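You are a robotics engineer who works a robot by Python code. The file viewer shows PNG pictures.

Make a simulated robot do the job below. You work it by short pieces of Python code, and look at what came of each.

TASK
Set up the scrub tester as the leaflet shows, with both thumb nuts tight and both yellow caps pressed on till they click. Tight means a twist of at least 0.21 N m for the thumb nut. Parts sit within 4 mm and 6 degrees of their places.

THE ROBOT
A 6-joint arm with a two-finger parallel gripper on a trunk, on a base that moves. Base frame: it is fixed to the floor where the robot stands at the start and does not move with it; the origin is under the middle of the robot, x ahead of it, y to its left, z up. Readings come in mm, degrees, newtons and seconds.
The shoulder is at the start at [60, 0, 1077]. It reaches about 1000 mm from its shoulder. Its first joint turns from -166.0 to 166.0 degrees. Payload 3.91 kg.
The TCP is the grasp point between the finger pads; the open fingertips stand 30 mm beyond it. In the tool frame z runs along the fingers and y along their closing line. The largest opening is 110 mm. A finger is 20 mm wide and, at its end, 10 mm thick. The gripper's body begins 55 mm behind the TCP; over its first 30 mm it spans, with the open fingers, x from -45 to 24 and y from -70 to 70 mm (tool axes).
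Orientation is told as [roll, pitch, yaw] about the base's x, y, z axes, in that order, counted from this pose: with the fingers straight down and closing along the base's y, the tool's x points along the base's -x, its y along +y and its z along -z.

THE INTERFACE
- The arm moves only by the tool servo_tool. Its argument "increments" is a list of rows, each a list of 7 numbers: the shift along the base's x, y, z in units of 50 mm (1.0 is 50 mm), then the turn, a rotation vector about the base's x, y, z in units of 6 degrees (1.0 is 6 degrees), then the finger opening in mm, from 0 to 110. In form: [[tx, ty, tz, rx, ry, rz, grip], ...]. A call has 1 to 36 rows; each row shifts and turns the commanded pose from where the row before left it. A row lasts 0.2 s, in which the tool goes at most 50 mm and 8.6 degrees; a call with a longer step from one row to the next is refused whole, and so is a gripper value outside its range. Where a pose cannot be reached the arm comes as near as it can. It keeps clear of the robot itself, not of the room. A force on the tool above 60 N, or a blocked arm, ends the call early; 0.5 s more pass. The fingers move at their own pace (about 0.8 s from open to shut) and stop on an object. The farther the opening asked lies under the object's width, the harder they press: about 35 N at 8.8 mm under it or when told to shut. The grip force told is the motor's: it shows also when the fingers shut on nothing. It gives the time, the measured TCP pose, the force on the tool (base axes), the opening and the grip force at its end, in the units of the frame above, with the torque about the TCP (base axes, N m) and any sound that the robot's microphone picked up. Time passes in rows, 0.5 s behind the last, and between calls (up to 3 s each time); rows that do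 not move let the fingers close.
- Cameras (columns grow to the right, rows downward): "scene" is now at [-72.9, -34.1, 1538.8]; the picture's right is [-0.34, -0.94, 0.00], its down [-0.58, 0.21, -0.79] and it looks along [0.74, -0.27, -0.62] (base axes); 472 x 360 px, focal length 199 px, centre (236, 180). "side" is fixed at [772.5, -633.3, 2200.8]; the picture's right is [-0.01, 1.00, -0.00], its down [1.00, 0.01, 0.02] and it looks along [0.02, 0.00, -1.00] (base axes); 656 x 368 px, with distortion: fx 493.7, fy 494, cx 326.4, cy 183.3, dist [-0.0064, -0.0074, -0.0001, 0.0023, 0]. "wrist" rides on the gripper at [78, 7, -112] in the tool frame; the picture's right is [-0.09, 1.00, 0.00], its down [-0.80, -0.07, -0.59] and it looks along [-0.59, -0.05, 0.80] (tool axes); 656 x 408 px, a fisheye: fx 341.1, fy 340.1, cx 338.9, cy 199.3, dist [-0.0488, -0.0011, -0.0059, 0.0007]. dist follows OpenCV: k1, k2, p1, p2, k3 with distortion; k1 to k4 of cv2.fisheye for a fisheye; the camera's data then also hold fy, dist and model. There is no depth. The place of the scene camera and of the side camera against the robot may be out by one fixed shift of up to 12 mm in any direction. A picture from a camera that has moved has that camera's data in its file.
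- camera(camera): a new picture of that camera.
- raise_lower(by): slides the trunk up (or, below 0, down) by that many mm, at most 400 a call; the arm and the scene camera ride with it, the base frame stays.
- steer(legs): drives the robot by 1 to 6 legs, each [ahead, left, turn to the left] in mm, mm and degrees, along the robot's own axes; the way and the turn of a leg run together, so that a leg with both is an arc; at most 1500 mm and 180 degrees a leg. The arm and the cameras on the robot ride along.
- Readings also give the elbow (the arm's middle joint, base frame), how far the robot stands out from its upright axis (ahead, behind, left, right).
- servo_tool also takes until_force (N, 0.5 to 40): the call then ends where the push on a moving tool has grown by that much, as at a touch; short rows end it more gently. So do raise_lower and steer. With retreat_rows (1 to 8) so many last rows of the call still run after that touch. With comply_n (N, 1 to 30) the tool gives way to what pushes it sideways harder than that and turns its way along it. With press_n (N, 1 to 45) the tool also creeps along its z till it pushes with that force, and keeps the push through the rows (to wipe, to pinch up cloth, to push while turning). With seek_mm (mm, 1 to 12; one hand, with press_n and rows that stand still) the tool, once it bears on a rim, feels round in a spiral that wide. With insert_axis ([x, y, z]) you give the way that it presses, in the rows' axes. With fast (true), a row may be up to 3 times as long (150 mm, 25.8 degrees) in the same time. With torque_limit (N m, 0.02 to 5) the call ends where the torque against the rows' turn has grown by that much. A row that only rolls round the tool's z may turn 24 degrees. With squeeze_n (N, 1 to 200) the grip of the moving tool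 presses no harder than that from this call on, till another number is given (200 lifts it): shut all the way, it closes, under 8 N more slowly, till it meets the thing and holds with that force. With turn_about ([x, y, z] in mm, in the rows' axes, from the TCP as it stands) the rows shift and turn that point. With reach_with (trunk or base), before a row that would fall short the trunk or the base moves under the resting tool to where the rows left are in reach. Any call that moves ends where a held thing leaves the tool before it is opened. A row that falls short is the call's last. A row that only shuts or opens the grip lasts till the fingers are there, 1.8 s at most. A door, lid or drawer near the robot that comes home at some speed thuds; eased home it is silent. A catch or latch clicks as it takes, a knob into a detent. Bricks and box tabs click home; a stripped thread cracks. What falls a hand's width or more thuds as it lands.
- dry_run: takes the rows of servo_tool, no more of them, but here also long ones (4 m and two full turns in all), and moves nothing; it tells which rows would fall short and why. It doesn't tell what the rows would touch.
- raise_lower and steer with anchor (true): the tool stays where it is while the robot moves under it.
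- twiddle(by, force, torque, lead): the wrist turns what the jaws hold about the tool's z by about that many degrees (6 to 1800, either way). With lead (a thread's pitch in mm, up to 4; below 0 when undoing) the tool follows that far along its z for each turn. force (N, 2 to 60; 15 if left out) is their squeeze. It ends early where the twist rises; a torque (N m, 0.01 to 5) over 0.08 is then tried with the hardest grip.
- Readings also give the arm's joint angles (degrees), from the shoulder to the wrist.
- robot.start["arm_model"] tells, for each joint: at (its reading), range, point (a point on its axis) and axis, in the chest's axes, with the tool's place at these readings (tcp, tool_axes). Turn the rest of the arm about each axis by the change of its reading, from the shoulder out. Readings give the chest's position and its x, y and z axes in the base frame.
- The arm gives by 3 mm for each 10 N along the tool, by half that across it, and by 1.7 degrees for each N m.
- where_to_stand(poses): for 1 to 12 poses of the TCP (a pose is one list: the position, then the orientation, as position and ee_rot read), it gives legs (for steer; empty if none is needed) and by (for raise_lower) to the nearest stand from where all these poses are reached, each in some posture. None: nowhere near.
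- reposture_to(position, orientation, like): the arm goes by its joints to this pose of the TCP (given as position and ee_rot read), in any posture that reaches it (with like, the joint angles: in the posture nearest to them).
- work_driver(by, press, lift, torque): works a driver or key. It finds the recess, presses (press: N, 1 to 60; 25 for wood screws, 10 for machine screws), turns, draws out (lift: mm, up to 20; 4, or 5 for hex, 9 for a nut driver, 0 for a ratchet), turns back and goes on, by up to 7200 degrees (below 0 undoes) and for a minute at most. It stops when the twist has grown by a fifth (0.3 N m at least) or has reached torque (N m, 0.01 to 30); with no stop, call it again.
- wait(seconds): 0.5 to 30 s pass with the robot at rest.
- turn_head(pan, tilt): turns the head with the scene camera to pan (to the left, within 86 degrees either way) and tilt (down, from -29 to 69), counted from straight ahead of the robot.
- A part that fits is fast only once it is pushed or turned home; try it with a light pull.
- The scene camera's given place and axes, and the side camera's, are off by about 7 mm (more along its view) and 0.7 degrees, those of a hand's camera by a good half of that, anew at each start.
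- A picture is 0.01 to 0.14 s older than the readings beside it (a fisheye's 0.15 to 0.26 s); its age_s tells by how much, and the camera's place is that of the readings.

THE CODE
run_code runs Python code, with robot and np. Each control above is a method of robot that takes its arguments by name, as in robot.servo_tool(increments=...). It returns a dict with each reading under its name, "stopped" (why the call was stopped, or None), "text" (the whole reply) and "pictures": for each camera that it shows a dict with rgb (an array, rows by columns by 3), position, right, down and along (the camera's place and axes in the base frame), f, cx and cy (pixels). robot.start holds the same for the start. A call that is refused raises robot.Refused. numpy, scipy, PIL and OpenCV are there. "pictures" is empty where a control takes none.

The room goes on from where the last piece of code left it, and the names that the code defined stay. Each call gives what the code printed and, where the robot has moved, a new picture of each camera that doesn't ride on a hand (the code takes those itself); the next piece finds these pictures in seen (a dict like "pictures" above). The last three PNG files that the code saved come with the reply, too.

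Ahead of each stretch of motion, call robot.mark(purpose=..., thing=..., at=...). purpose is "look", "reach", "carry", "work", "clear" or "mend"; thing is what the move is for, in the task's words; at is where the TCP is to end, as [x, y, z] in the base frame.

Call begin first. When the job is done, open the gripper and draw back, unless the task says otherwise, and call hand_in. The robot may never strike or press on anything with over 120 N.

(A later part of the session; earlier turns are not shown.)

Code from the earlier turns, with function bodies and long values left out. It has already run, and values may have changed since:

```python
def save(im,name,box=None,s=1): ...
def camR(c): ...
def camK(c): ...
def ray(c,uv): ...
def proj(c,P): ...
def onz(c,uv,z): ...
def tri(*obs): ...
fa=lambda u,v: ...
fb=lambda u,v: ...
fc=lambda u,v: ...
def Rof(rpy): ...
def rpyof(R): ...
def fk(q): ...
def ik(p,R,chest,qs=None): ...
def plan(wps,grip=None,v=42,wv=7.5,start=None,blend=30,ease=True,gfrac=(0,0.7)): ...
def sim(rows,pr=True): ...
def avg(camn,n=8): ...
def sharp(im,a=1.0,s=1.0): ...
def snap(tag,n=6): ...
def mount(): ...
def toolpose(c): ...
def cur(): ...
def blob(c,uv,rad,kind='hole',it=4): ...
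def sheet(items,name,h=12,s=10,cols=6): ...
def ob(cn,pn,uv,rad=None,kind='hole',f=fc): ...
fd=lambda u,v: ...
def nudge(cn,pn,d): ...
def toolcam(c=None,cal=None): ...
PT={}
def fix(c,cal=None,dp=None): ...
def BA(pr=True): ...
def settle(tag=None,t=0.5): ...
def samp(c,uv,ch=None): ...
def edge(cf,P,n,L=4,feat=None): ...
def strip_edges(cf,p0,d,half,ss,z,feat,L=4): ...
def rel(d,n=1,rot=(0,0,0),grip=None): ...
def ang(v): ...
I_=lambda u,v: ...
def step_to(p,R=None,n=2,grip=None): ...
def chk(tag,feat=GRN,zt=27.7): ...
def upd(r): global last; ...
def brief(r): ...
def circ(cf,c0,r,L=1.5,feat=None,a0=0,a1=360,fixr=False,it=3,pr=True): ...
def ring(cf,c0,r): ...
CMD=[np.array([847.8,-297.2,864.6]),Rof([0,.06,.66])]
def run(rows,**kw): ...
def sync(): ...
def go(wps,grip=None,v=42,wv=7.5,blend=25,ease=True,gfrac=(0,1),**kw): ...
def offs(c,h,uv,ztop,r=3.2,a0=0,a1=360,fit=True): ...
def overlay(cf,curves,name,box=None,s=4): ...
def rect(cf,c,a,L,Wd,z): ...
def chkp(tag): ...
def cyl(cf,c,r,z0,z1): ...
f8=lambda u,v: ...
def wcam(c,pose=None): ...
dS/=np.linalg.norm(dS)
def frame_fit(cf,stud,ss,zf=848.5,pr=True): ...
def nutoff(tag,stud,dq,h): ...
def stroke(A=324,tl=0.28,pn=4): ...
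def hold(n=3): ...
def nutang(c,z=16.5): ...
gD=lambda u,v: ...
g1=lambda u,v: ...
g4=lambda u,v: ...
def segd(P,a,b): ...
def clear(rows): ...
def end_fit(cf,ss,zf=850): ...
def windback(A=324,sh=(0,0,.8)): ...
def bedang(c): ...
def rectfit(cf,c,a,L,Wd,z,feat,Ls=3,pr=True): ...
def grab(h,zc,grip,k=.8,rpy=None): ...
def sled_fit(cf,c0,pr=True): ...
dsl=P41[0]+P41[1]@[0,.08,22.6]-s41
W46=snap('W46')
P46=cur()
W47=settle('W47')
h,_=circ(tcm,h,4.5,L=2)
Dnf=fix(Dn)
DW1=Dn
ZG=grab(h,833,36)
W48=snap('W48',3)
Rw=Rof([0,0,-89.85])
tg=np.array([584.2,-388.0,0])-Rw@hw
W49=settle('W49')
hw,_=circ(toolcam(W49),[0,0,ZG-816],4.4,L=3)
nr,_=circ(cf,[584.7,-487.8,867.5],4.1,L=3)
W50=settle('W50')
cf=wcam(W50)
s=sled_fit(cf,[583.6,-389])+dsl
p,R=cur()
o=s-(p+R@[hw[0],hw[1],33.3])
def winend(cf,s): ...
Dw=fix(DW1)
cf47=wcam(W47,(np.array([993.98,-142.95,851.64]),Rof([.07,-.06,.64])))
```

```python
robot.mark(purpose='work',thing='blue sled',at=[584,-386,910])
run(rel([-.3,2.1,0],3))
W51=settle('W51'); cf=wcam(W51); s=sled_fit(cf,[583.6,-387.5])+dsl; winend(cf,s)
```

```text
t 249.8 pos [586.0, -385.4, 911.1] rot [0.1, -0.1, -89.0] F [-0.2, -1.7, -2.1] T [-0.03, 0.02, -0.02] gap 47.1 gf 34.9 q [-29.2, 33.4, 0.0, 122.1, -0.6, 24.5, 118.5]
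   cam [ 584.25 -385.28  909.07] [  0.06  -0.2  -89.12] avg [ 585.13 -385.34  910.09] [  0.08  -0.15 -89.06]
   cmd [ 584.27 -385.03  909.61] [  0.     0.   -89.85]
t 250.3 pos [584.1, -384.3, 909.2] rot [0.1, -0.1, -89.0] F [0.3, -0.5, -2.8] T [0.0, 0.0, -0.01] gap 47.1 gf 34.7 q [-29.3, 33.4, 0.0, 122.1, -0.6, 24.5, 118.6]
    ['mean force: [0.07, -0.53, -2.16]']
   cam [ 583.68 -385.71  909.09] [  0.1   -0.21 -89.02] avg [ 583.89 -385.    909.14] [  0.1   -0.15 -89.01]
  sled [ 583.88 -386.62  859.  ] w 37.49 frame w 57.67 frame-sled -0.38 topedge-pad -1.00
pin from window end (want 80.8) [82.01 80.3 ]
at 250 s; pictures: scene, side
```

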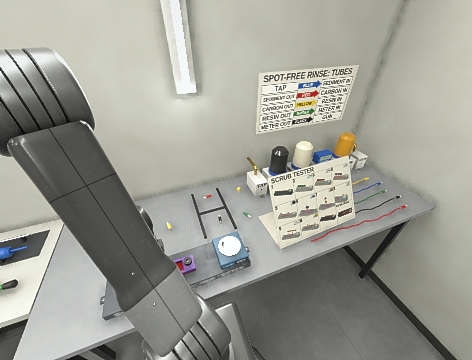

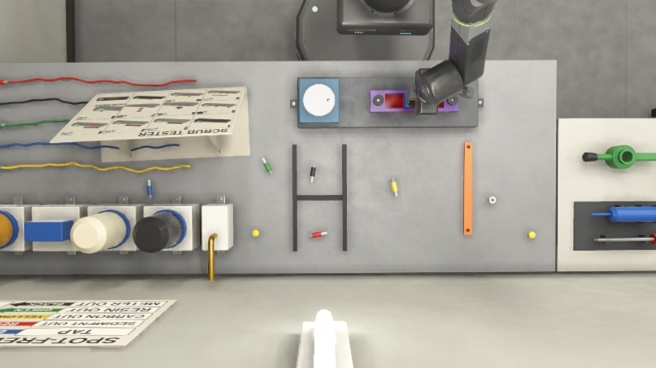

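```python
robot.mark(purpose='clear',thing='brass weight',at=[584,-385,960])
run(rel([0,0,0],1,grip=60))
robot.mark(purpose='reach',thing='white spacer',at=[854,-161,834])
p=CMD[0]
go([((p[0],p[1],968),None),((670,-313,958),None),((853.6,-161,895),None),((853.6,-161,856),None)],blend=18,grip=36,gfrac=(.35,1))
W52=settle('W52'); save(W52,'a.png',(270,80,410,200),8)
tcm=toolcam(W52); z=cur()[0][2]-820; h,_=circ(tcm,[0,0,z],4.5,L=2.5); circ(tcm,h,9,L=1.5,a0=100,a1=260)
Dn,_=avg('side',10);save(Dn,'b.png',(290,70,470,135),8); Dnf=fix(Dn)
```

```text
t 251.1 pos [584.1, -383.8, 909.4] rot [0.1, -0.1, -89.0] F [-0.9, 0.1, -0.5] T [0.02, -0.02, 0.01] gap 60.0 gf 0.0 q [-29.4, 33.4, 0.0, 122.0, -0.6, 24.6, 118.6]
    ['mean force: [-0.28, -0.42, -0.77]']
   cam [ 583.73 -385.23  909.31] [  0.08  -0.22 -89.02] avg [ 583.92 -384.52  909.36] [  0.09  -0.16 -89.01]
   cmd [ 584.27 -385.03  909.61] [  0.     0.   -89.85]
t 254.9 pos [852.4, -161.3, 858.2] rot [0.1, 0.0, -89.1] F [-0.3, 0.1, -0.2] T [0.02, 0.02, -0.03] gap 35.8 gf 0.1 q [-35.0, 64.6, 0.0, 59.3, 0.0, 55.9, 123.9]
   cam [ 852.74 -162.05  857.33] [  0.1   -0.09 -89.12] avg [ 852.57 -161.67  857.77] [  0.1   -0.04 -89.11]
   cmd [ 853.6 -161.   856. ] [  0.     0.   -89.85]
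t 255.4 pos [852.4, -161.3, 858.1] rot [0.1, 0.0, -89.1] F [-1.0, 0.0, -0.4] T [0.0, 0.03, 0.0] gap 35.8 gf 0.0 q [-35.0, 64.6, 0.0, 59.3, 0.0, 55.9, 123.9]
    ['mean force: [0.04, -0.1, 0.05]']
   cam [ 852.69 -162.08  857.27] [  0.08  -0.11 -89.12] avg [ 852.55 -161.69  857.68] [  0.09  -0.05 -89.11]
  circ [ 0.96  1.16 37.68] dia 8.68 res 0.05
  circ [ 1.15  1.23 37.68] dia 18.22 res 0.04
at 255 s; pictures: scene, side, a.png, b.png
```

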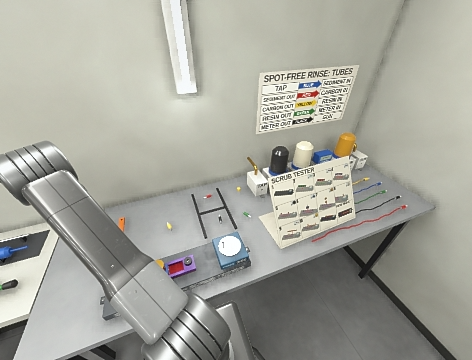

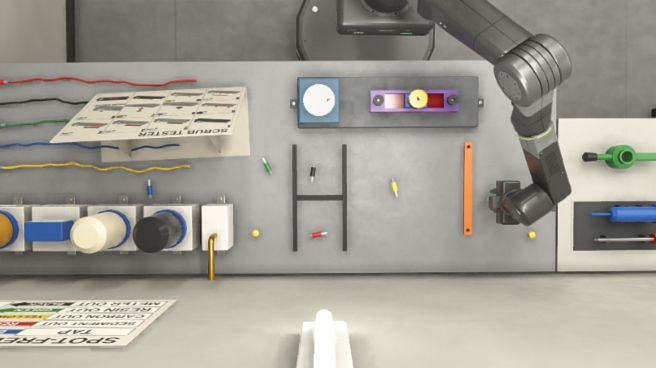

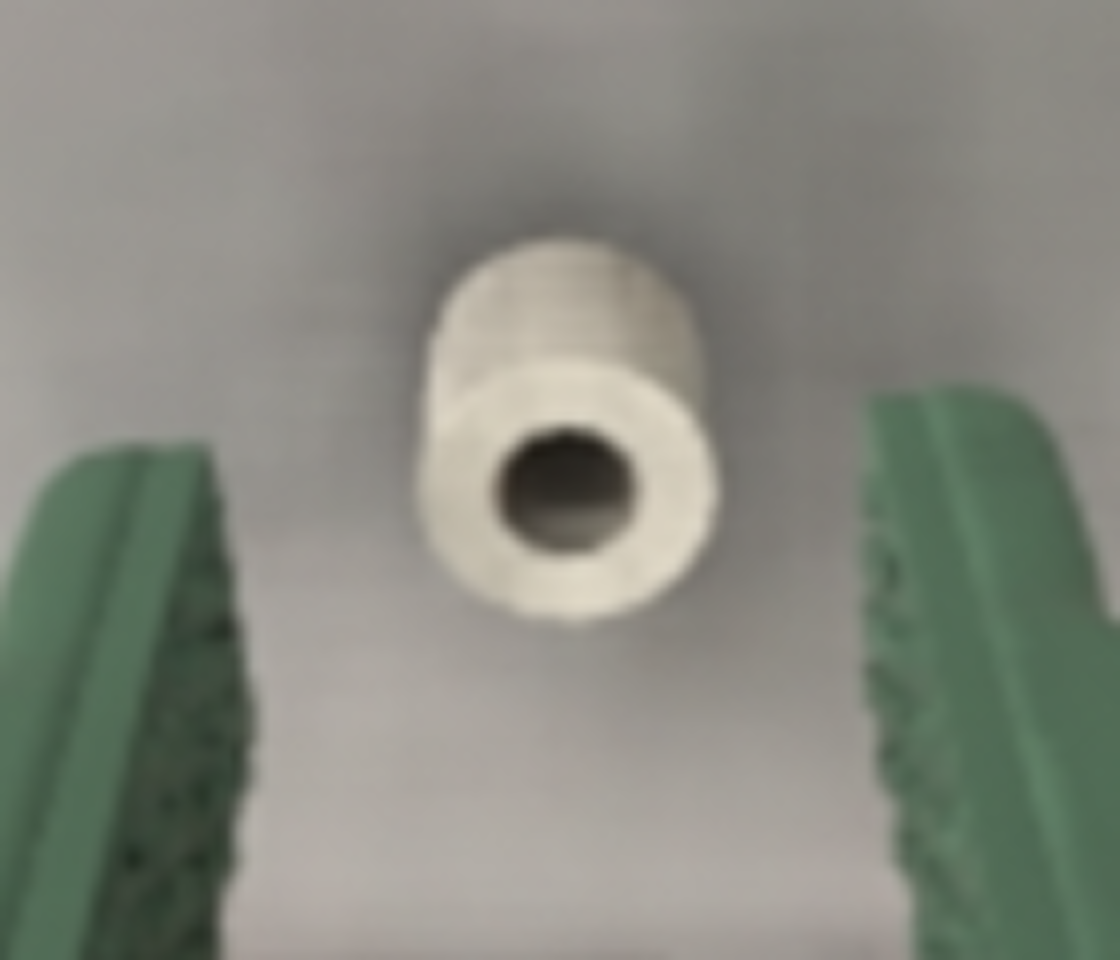

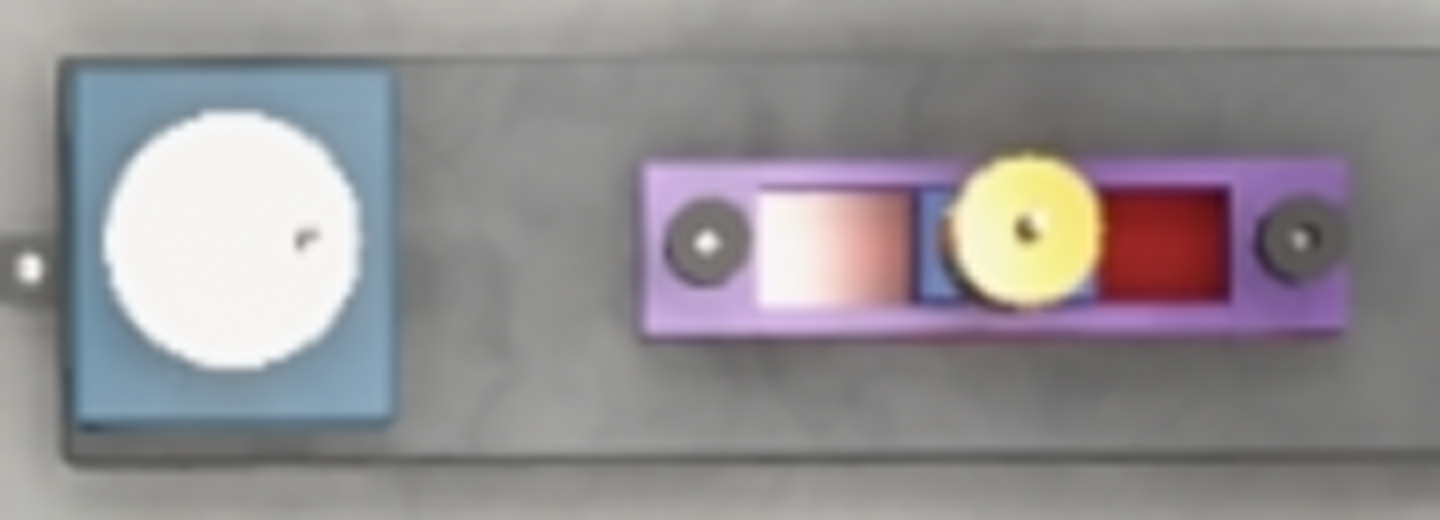

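```python
circ(Dnf,[584,-387,892],24,L=4,feat=(1,1,0))
for y0,z_,ft in((-417,859.5,(0,1,0)),(-357,859.5,(0,0,1))):
    E,st=edge(Dnf,np.array([[x,y0,z_] for x in np.arange(596,600,.5)]),np.array([0,1.,0]),3.5,ft); print(y0,np.median(E[:,1]))
ZG=grab(h,834,6,k=.7)
robot.mark(purpose='carry',thing='white spacer',at=[587,-623,906])
W53=snap('W53',3); hs,_=circ(toolcam(W53),[0,0,ZG-820],4.4,L=3)
p=CMD[0]; tg=np.array([586.8,-622.7,0])-CMD[1]@hs
rows=plan([((p[0],p[1],885),None),((660,-510,985),None),((tg[0],tg[1],1000),None),((tg[0],tg[1],978),None)],blend=18,start=(CMD[0].copy(),CMD[1].copy()))
clear(rows); run(rows)
W54=settle('W54'); save(W54,'a.png',None,2); hs,_=circ(toolcam(W54),hs,4.4,L=2)
cf=wcam(W54); CP=np.array([586.6,-622.7,912.5]); print(proj(cf,CP).round())
sheet([(cf,proj(cf,CP).round(),'pin',[ring(cf,CP,3),ring(cf,CP-[0,0,40],4)]),(cf,proj(cf,CP).round(),'')],'b.png',h=36,s=8,cols=2)
```

```text
circ [ 584.09 -386.02  892.  ] dia 49.03 res 0.29
-417 -415.0823264998154
-357 -356.64005284401367
t 256.5 pos [854.0, -160.9, 834.1] rot [0.1, 0.1, -89.1] F [0.6, -0.5, 0.7] T [-0.01, -0.02, 0.01] gap 35.8 gf 0.2 q [-35.1, 67.0, 0.0, 58.8, 0.0, 54.1, 123.9]
   cam [ 853.33 -160.74  833.57] [  0.12  -0.03 -89.16] avg [ 853.66 -160.82  833.83] [  0.11   0.03 -89.13]
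   cmd [ 854.44 -160.34  832.32] [  0.     0.   -89.85]
t 257.3 pos [854.4, -161.1, 834.1] rot [0.1, -0.1, -89.1] F [1.0, 1.4, -0.4] T [-0.02, 0.02, 0.01] gap 16.8 gf 35.0 q [-35.0, 67.0, 0.0, 58.6, 0.0, 54.2, 123.9]
    ['mean force: [0.2, 0.0, 0.05]']
   cam [ 853.74 -160.5   834.02] [ -0.05  -0.06 -89.12] avg [ 854.07 -160.8   834.06] [  0.02  -0.08 -89.11]
   cmd [ 854.44 -160.34  832.32] [  0.     0.   -89.85]
  circ [ 0.01 -0.01 14.06] dia 8.72 res 0.06
axis distance to leaflet: upper arm, forearm, hand, camera [518. 274. 229. 252.] q end [ 16.  24.   0. 115.  -0.  40.  73.]
t 261.9 pos [585.8, -622.1, 978.9] rot [0.0, 0.0, -89.1] F [-0.2, -0.1, 0.6] T [-0.02, -0.02, -0.04] gap 16.8 gf 34.8 q [15.2, 23.9, 0.0, 115.5, 0.0, 40.5, 73.6]
   cam [ 587.6  -621.98  979.45] [ -0.05  -0.   -89.2 ] avg [ 586.7  -622.04  979.17] [ -0.03  -0.   -89.15]
   cmd [ 586.81 -622.71  978.  ] [  0.     0.   -89.85]
t 262.4 pos [586.2, -622.0, 978.8] rot [0.0, 0.0, -89.0] F [0.0, 0.9, -0.7] T [-0.01, 0.03, -0.01] gap 16.8 gf 35.0 q [15.2, 24.0, 0.0, 115.5, 0.0, 40.5, 73.6]
    ['mean force: [-0.03, -0.2, -0.56]']
   cam [ 587.92 -621.87  979.33] [ -0.05   0.   -89.18] avg [ 587.06 -621.94  979.07] [ -0.03   0.   -89.09]
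  circ [ 0.03  0.01 14.06] dia 8.70 res 0.07
[338. 121.]
at 262 s; pictures: scene, side, a.png, b.png
```

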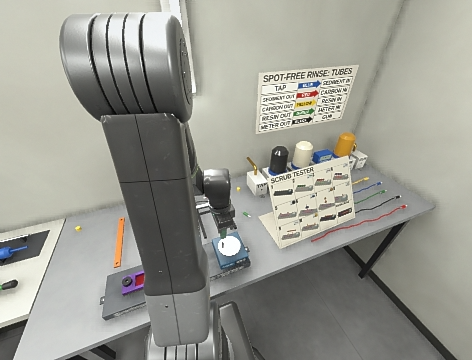

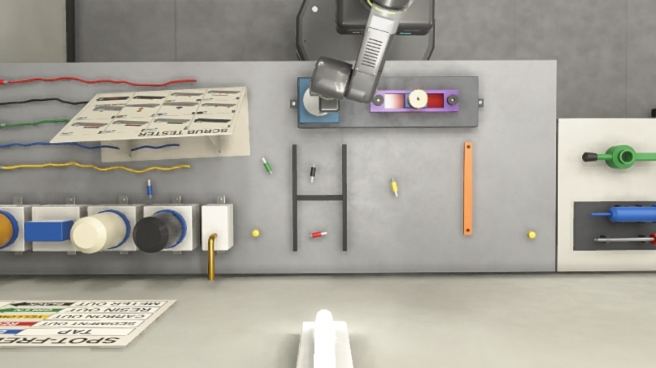

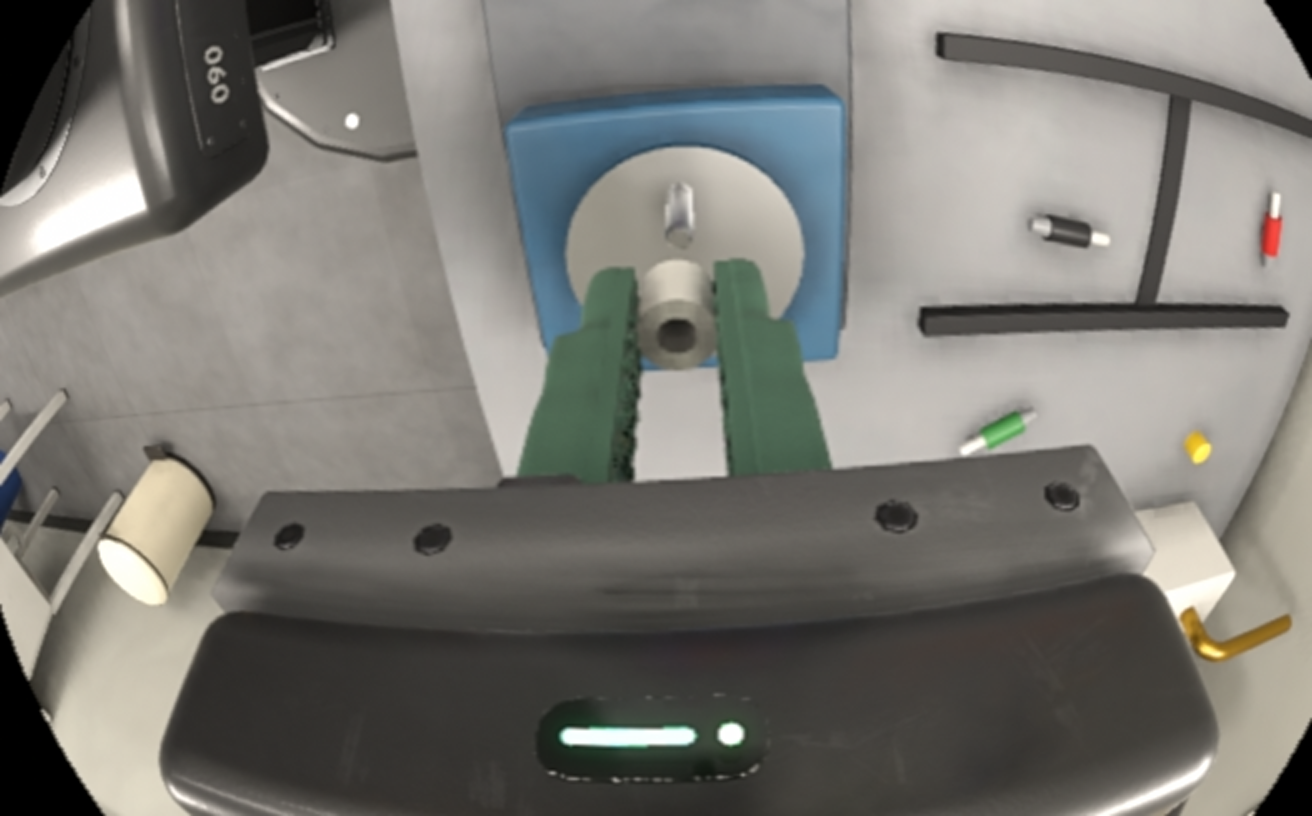

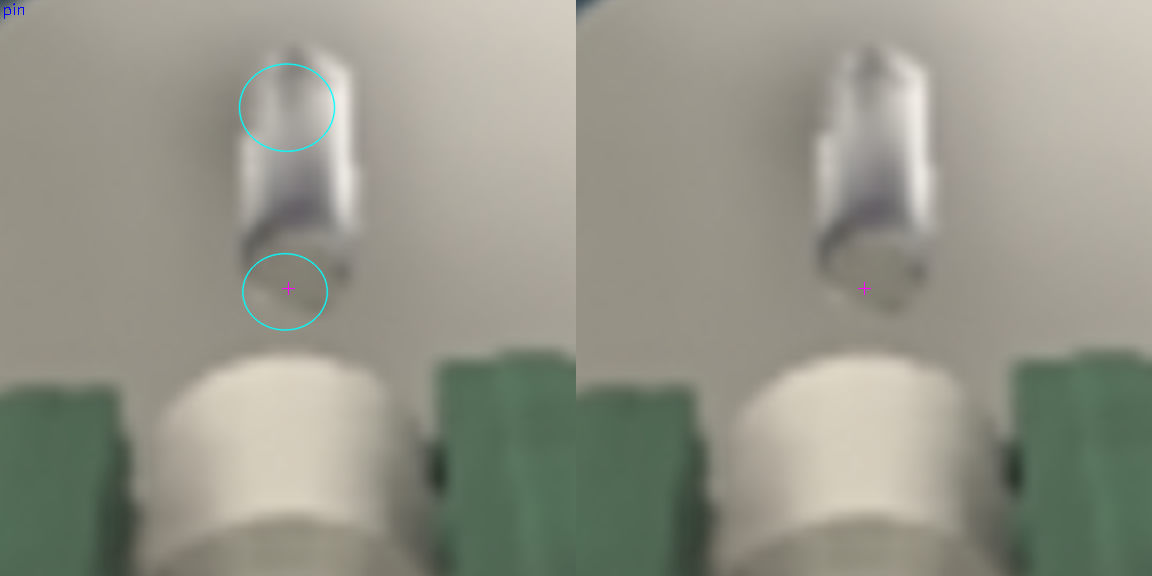

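```python
def disc_fit(cf,z=872.5):
    c0=np.array([587,-647.5,z]); c0,r_=circ(cf,c0,42.3,L=3,feat=(1,0,-1),a0=5,a1=175); return c0,r_
dc,dr=disc_fit(cf)
Tt=onz(cf,(339.5,118.8),912.5); Tf=onz(cf,(339.25,90.6),872.5)-[0,4,0]; print(Tt,Tf,Tt-dc,Tf-dc)
dpin=(Tt+Tf)/2-dc; p,R=cur(); o=dc+dpin-(p+R@[hs[0],hs[1],34]); print(o)
go([((CMD[0][0]+.7*o[0],CMD[0][1]+.7*o[1],949),None)],v=20)
W55=settle('W55'); cf=wcam(W55); dc,dr=disc_fit(cf); p,R=cur(); o=dc+dpin-(p+R@[hs[0],hs[1],34]); print(o)
overlay(cf,[ring(cf,dc,dr),ring(cf,dc+dpin*[1,1,0],4)],'a.png',(240,50,440,200),6)
```

```text
circ [ 587.97 -646.56  872.5 ] dia 84.56 res 0.04
[ 587.797 -621.114  912.5  ] [ 587.924 -621.077  872.5  ] [-0.173 25.447 40.   ] [-0.046 25.484  0.   ]
[  0.803   0.813 -52.565]
t 263.2 pos [586.7, -620.8, 949.3] rot [0.0, 0.0, -89.2] F [-0.3, -0.5, -0.7] T [0.05, -0.01, 0.0] gap 16.8 gf 34.9 q [15.0, 28.4, 0.0, 116.8, 0.0, 34.8, 73.9]
   cam [ 587.6  -620.7   949.54] [ -0.04  -0.   -89.07] avg [ 587.15 -620.75  949.42] [ -0.02  -0.   -89.14]
   cmd [ 587.37 -622.14  949.  ] [  0.     0.   -89.85]
t 263.7 pos [586.5, -620.7, 949.8] rot [0.0, 0.0, -89.2] F [0.1, 0.2, 0.3] T [0.0, -0.03, 0.0] gap 16.8 gf 34.9 q [15.0, 28.3, 0.0, 116.8, 0.0, 34.8, 73.8]
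    ['mean force: [0.12, 0.06, -0.05]']
   cam [ 587.51 -620.61  950.04] [  0.02  -0.01 -89.06] avg [ 587.01 -620.66  949.92] [  0.01  -0.01 -89.13]
  circ [ 587.58 -646.1   872.5 ] dia 84.39 res 0.04
[  0.452  -0.004 -23.419]
at 264 s; pictures: scene, side, a.png
```

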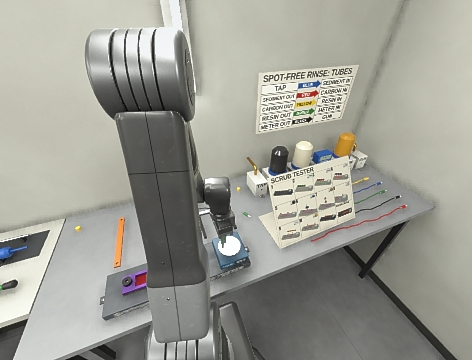

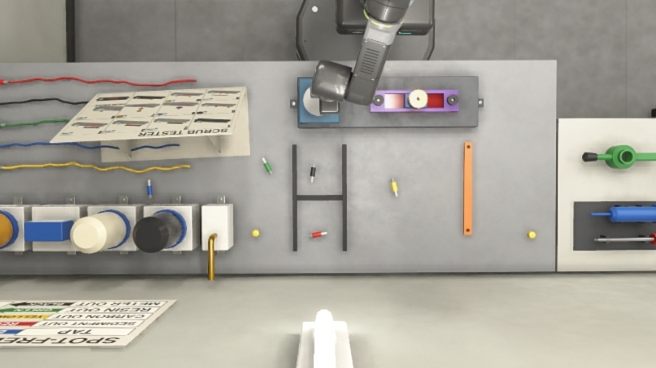

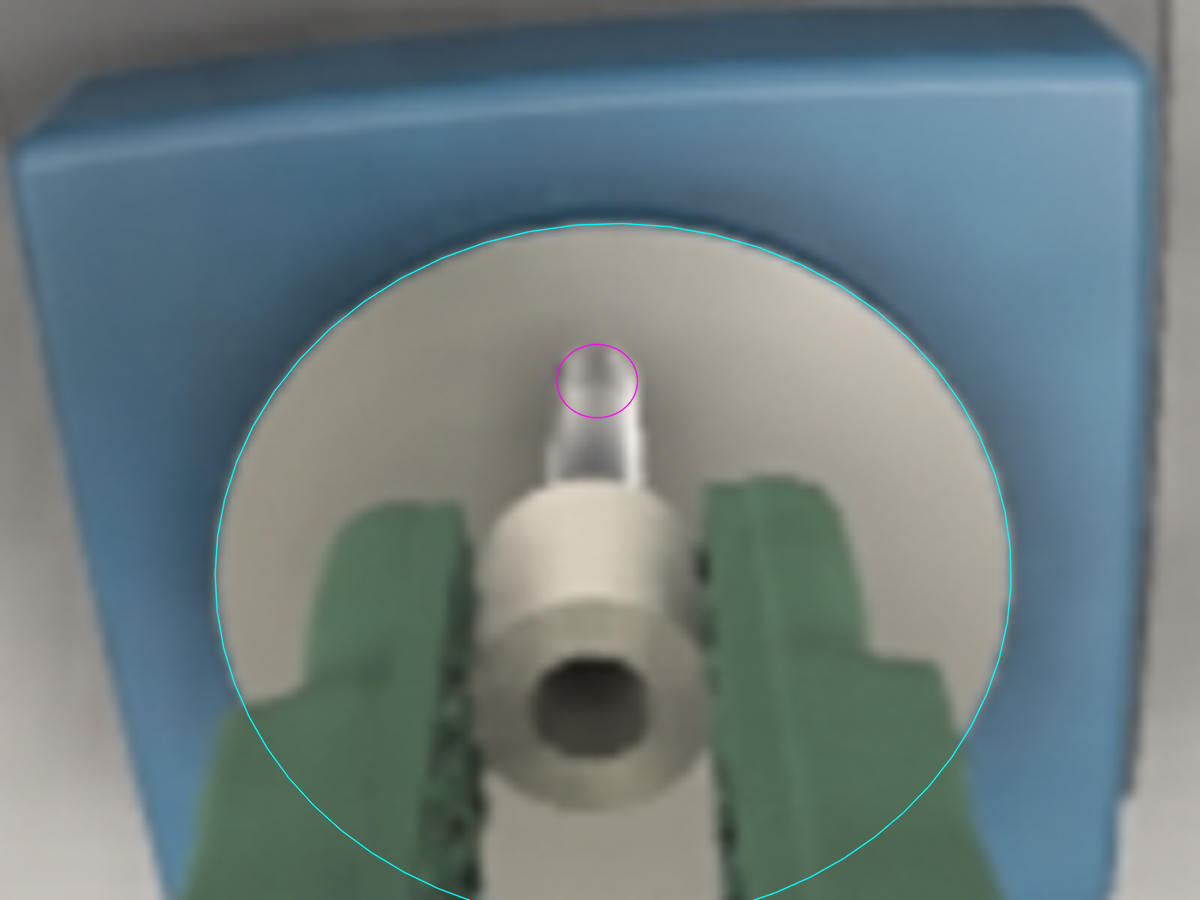

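```python
r=run(rel([.35,0,-1.5],1)+rel([0,0,-10],5)+rel([0,0,-28],6)+rel([0,0,-7.5],5),until_force=6)
W56=settle('W56'); cf=wcam(W56); dc,dr=disc_fit(cf); p,R=cur(); o=dc+dpin-(p+R@[hs[0],hs[1],34]); print(o); P56=cur()
save(W56,'a.png',(240,50,440,240),6)
```

```text
t 267.6 pos [587.2, -622.0, 906.2] rot [0.0, 0.1, -89.2] F [-1.8, 1.3, 1.1] T [0.0, 0.05, 0.01] gap 16.8 gf 35.7 q [15.0, 35.6, 0.0, 117.8, 0.1, 26.7, 73.7]
    ["stopped in row 17: the force on the tool changed by as much as was asked; the commanded pose now lies on the row's line, as far along as the tool got"]
   cam [ 587.4  -622.    906.03] [ -0.03   0.14 -89.15] avg [ 587.3  -622.    906.12] [ -0.02   0.12 -89.17]
   cmd [ 587.72 -622.14  906.12] [  0.     0.   -89.85]
t 268.1 pos [587.2, -622.0, 906.2] rot [0.0, 0.1, -89.1] F [-1.6, 2.3, 0.9] T [0.0, 0.07, 0.02] gap 16.8 gf 34.7 q [15.0, 35.6, 0.0, 117.8, 0.1, 26.7, 73.7]
    ['mean force: [-2.5, 1.24, 1.8]']
   cam [ 587.38 -622.1   906.04] [ -0.04   0.14 -89.15] avg [ 587.29 -622.05  906.12] [ -0.02   0.12 -89.12]
  circ [ 587.   -646.65  872.5 ] dia 84.21 res 0.03
[-0.403  0.768 20.382]
at 268 s; pictures: scene, side, a.png
```

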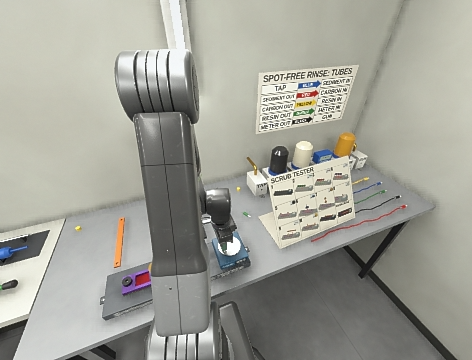

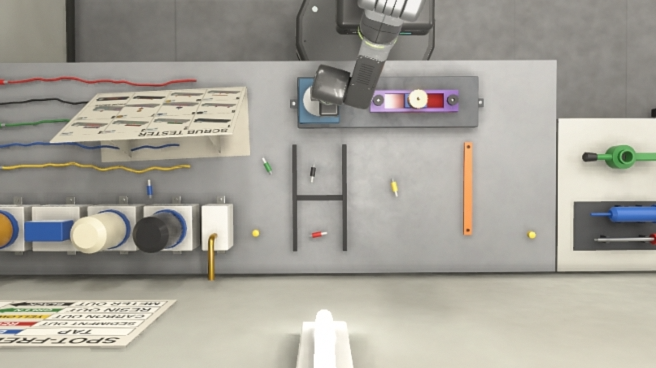

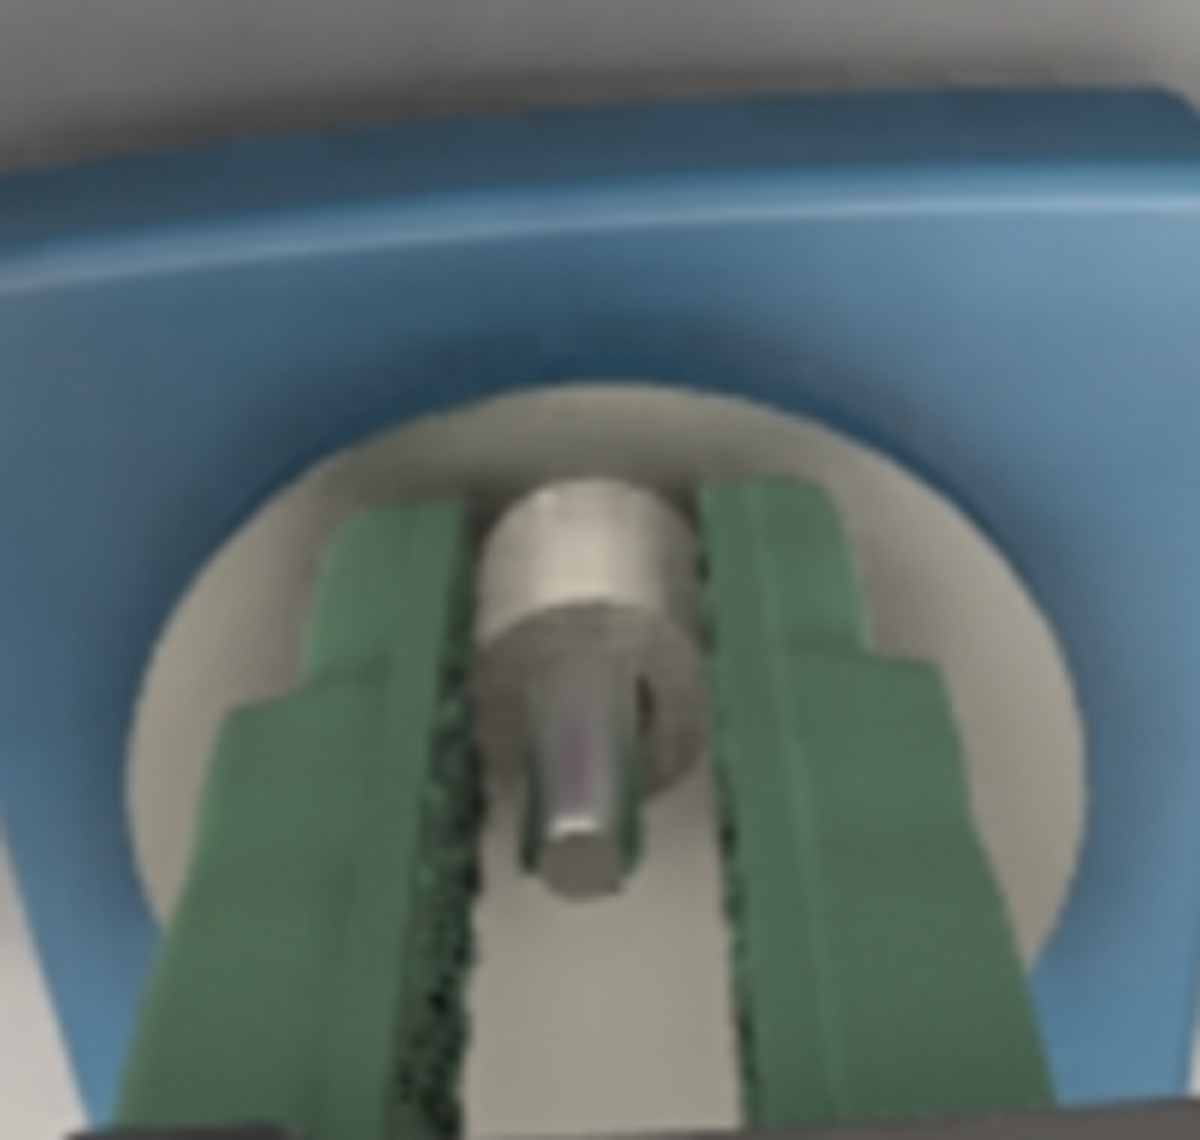

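```python
robot.mark(purpose='clear',thing='white spacer',at=[587,-622,960])
run(rel([0,0,0],1,grip=38))
robot.mark(purpose='reach',thing='orange link',at=[766,-227,831])
p=CMD[0]
go([((p[0],p[1],970),None),((680,-430,962),[0,0,-45]),((765.6,-226.6,895),[0,0,-.1]),((765.6,-226.6,846),None)],blend=18)
W57=settle('W57'); save(W57,'a.png',None,2)
ORG=(1,0,-1); z=cur()[0][2]-808
tcm=toolcam(W57); e=strip_edges(tcm,[0,0],[1,0],11,np.arange(-45,60,3),z,ORG,4); h,_=circ(tcm,onz(tcm,fc(655,43),z),4.8,L=2.5)
```

```text
t 268.9 pos [589.2, -623.0, 906.1] rot [-0.1, 0.1, -89.1] F [-0.1, -0.1, 0.7] T [-0.01, -0.03, -0.03] gap 37.4 gf 0.0 q [15.1, 35.7, 0.0, 117.6, 0.1, 26.7, 73.6]
    ['mean force: [-0.63, 1.13, 0.64]']
   cam [ 588.48 -622.25  906.53] [ -0.01   0.07 -89.12] avg [ 588.84 -622.62  906.31] [ -0.06   0.09 -89.11]
   cmd [ 587.72 -622.14  906.12] [  0.     0.   -89.85]
t 273.5 pos [765.1, -226.5, 846.7] rot [-0.2, 0.2, 0.5] F [0.9, 0.2, 0.2] T [-0.03, -0.02, 0.03] gap 37.4 gf 0.1 q [-34.7, 56.6, 0.0, 82.1, 0.1, 41.5, 33.8]
   cam [ 764.85 -225.96  845.55] [-0.3   0.31  0.53] avg [ 764.98 -226.23  846.13] [-0.25  0.25  0.52]
   cmd [ 765.6 -226.6  846. ] [-0.   0.  -0.1]
t 274.0 pos [764.7, -226.2, 846.9] rot [-0.2, 0.2, 0.5] F [0.1, -0.8, -0.2] T [0.01, 0.0, -0.03] gap 37.4 gf 0.1 q [-34.7, 56.6, 0.0, 82.2, 0.1, 41.4, 33.8]
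    ['mean force: [-0.34, 0.09, -0.41]']
   cam [ 764.36 -225.68  845.66] [-0.3   0.31  0.54] avg [ 764.53 -225.94  846.28] [-0.25  0.25  0.52]
  mid off -0.86  ang 0.064  width 21.98 conv 0.042 sd [0.075 0.049]
  circ [59.27 -0.84 38.28] dia 9.72 res 0.03
at 274 s; pictures: scene, side, a.png
```

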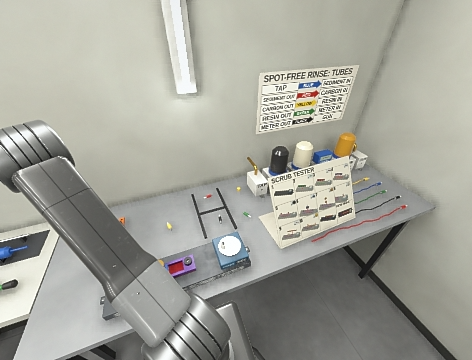

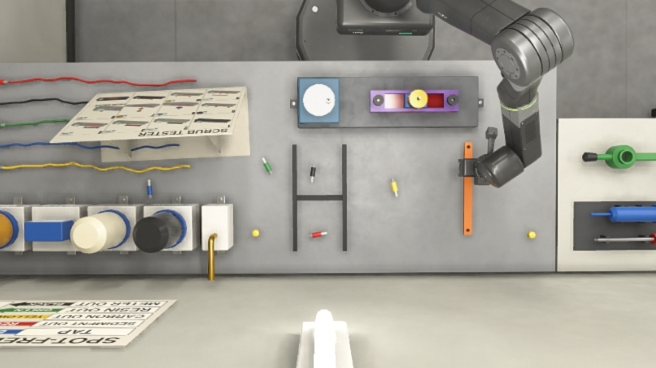

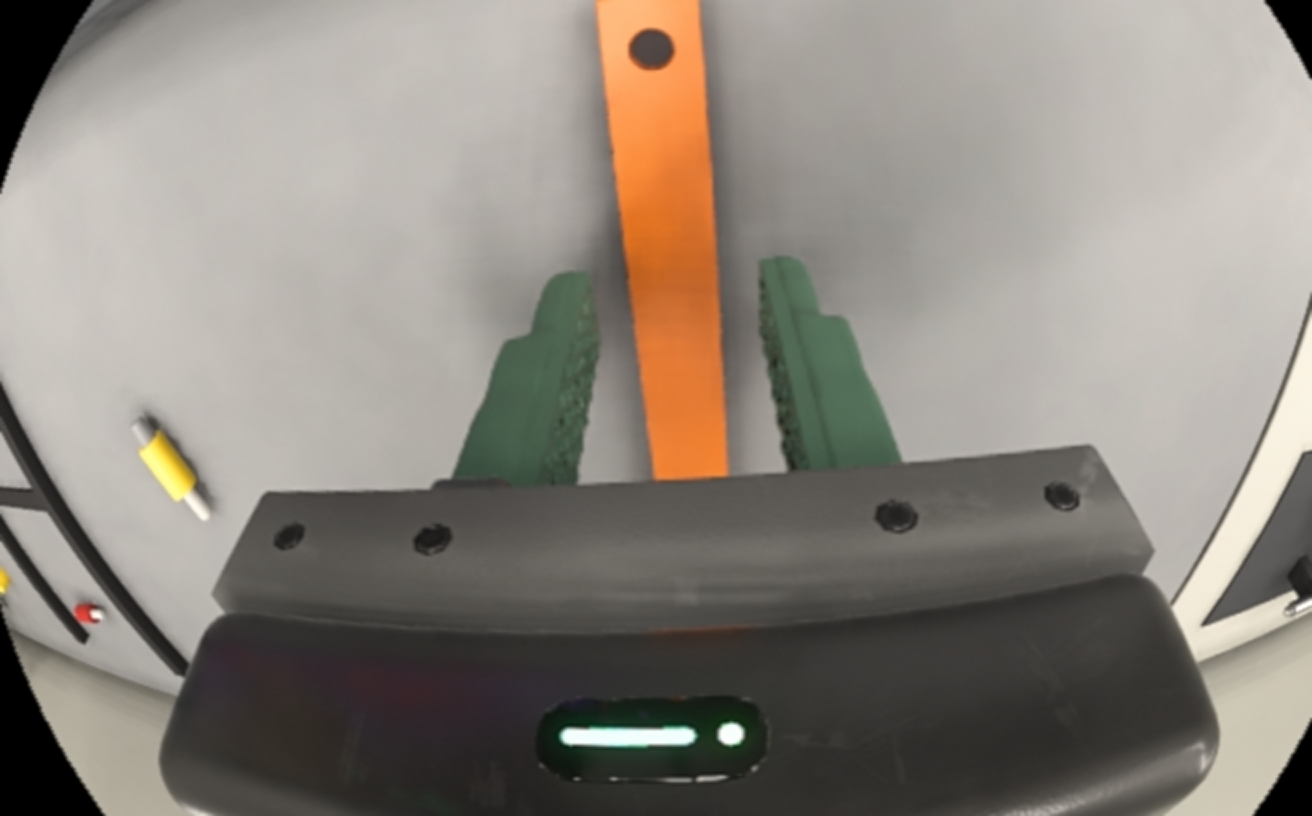

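```python
ZG=grab([-3,-.86,38],831.7,10,k=.85)
robot.mark(purpose='carry',thing='orange link',at=[585,-448,924])
r=run(rel([0,0,5],1)+rel([0,0,35],2))
W58=snap('W58'); save(W58,'a.png',(240,0,440,250),4); zt=ZG-808
tcm=toolcam(W58); e=strip_edges(tcm,[0,0],[1,0],11,np.r_[np.arange(-45,-26,1),np.arange(14,66,2)],zt,ORG,2); hl,_=circ(tcm,[62,0,zt],4.8,L=2.5)
Dn,_=avg('side',10); Dnf=fix(Dn); p,R=cur(); far=p+R@(hl-[235,0,0]); print(far, onz(Dnf,blob(Dn,proj(Dnf,far),3,'hole'),far[2]))
```

```text
t 274.7 pos [766.3, -228.3, 831.1] rot [-0.2, 0.2, 0.5] F [0.0, -0.4, -0.6] T [0.01, 0.02, -0.02] gap 37.4 gf 0.1 q [-34.4, 58.3, 0.0, 81.8, 0.1, 40.1, 33.5]
   cam [ 767.35 -227.3   832.25] [-0.02  0.35  0.48] avg [ 766.82 -227.8   831.68] [-0.11  0.28  0.49]
   cmd [ 768.02 -227.45  831.42] [-0.   0.  -0.1]
t 275.8 pos [766.7, -228.7, 831.2] rot [0.4, 0.2, 0.5] F [-0.3, 0.6, -0.1] T [-0.01, -0.2, -0.05] gap 21.6 gf 34.7 q [-34.3, 58.2, 0.0, 81.9, 0.5, 39.7, 33.0]
    ['mean force: [-0.23, -0.06, -0.02]']
   cam [ 767.17 -227.86  829.33] [0.23 0.29 0.53] avg [ 766.94 -228.28  830.26] [0.31 0.24 0.51]
   cmd [ 768.02 -227.45  831.42] [-0.   0.  -0.1]
t 276.8 pos [767.3, -229.9, 870.3] rot [0.0, 0.1, 0.5] F [0.1, 0.3, -0.8] T [-0.03, 0.06, -0.01] gap 21.1 gf 34.6 q [-34.3, 53.9, 0.0, 82.3, 0.1, 43.8, 33.4]
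   cam [ 766.6  -228.56  871.23] [0.05 0.08 0.57] avg [ 766.95 -229.23  870.76] [0.02 0.09 0.53]
   cmd [ 768.02 -227.45  871.42] [-0.   0.  -0.1]
  mid off 0.17  ang -0.275  width 21.77 conv 0.088 sd [0.064 0.048]
  circ [62.14 -0.2  22.26] dia 9.71 res 0.03
[ 939.765 -227.807  848.232] [ 940.338 -227.954  848.232]
at 277 s; pictures: scene, side, a.png
```

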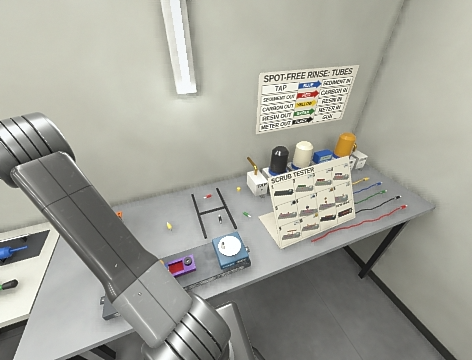

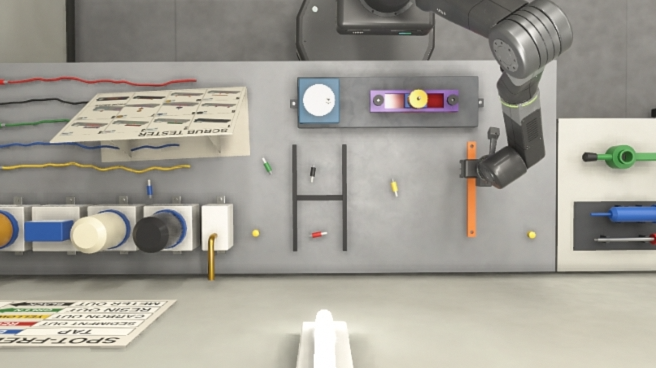

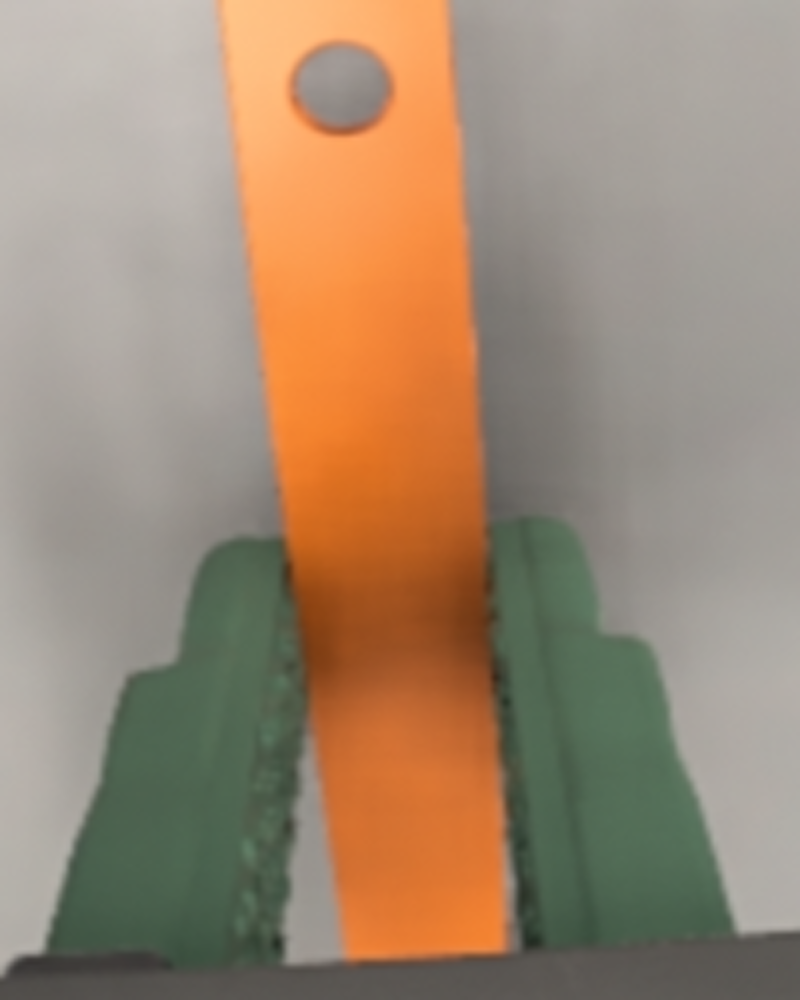

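```python
zt=23.3; hl,_=circ(tcm,[62,0,zt],4.8,L=2)
p=CMD[0]; Rk=Rof([0,0,-90.25])
rows=plan([((p[0]-8,p[1]-10,968),[0,0,-5]),((585,-448,982),Rk),((585,-448,949),None)],blend=18,start=(CMD[0].copy(),CMD[1].copy()))
clear(rows); run(rows)
def chkl(tag):
    c=settle(tag); p,R=cur(); cf=wcam(c); S=PT['sL']+100*dS
    a=strip_edges(cf,S,dS,69.7,np.arange(0,70,2),829,None)
    b=strip_edges(cf,S,dS,11,np.r_[np.arange(26,48,1),np.arange(89,106,1)],p[2]-zt,(0,1,0),2.5)
    tcm=toolcam(c); strip_edges(tcm,[0,0],[1,0],11,np.r_[np.arange(-45,-26,1),np.arange(14,66,2)],zt,(.5,1,-.5),1.5)
    Dn,_=avg('side',10);save(Dn,'a.png',(300,80,440,120),10); save(c,'b.png',(297,0,357,55),14); save(c,'c.png',None,2)
    return c,Dn
W59,Dn=chkl('W59')
```

```text
circ [62.03 -0.25 23.3 ] dia 9.79 res 0.04
axis distance to leaflet: upper arm, forearm, hand, camera [518. 419. 399. 409.] q end [-17.  26.   0. 123.   0.  31. 106.]
t 280.8 pos [585.8, -447.9, 948.9] rot [0.2, 0.2, -89.8] F [0.3, 0.8, -0.9] T [0.09, -0.03, -0.01] gap 21.1 gf 35.2 q [-17.7, 25.5, 0.0, 122.5, 0.3, 31.8, 106.9]
   cam [ 586.68 -447.34  949.64] [  0.25   0.2  -89.69] avg [ 586.24 -447.62  949.27] [  0.23   0.2  -89.75]
   cmd [ 585. -448.  949.] [  0.     0.   -90.25]
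t 281.3 pos [585.8, -447.8, 949.0] rot [0.2, 0.2, -89.8] F [-0.7, -0.3, -1.9] T [0.08, 0.01, -0.01] gap 21.1 gf 34.8 q [-17.7, 25.5, 0.0, 122.5, 0.3, 31.8, 106.9]
    ['mean force: [-0.44, 0.13, -1.14]']
   cam [ 586.6  -447.34  949.73] [  0.26   0.2  -89.69] avg [ 586.2  -447.57  949.36] [  0.23   0.2  -89.74]
  mid off 1.37  ang -0.047  width 139.31 conv -0.035 sd [0.058 0.088]
  mid off 2.24  ang -0.185  width 21.97 conv 0.081 sd [0.062 0.044]
  mid off 0.10  ang -0.222  width 22.13 conv -0.114 sd [0.076 0.056]
at 281 s; pictures: scene, side, a.png, b.png, c.png
```

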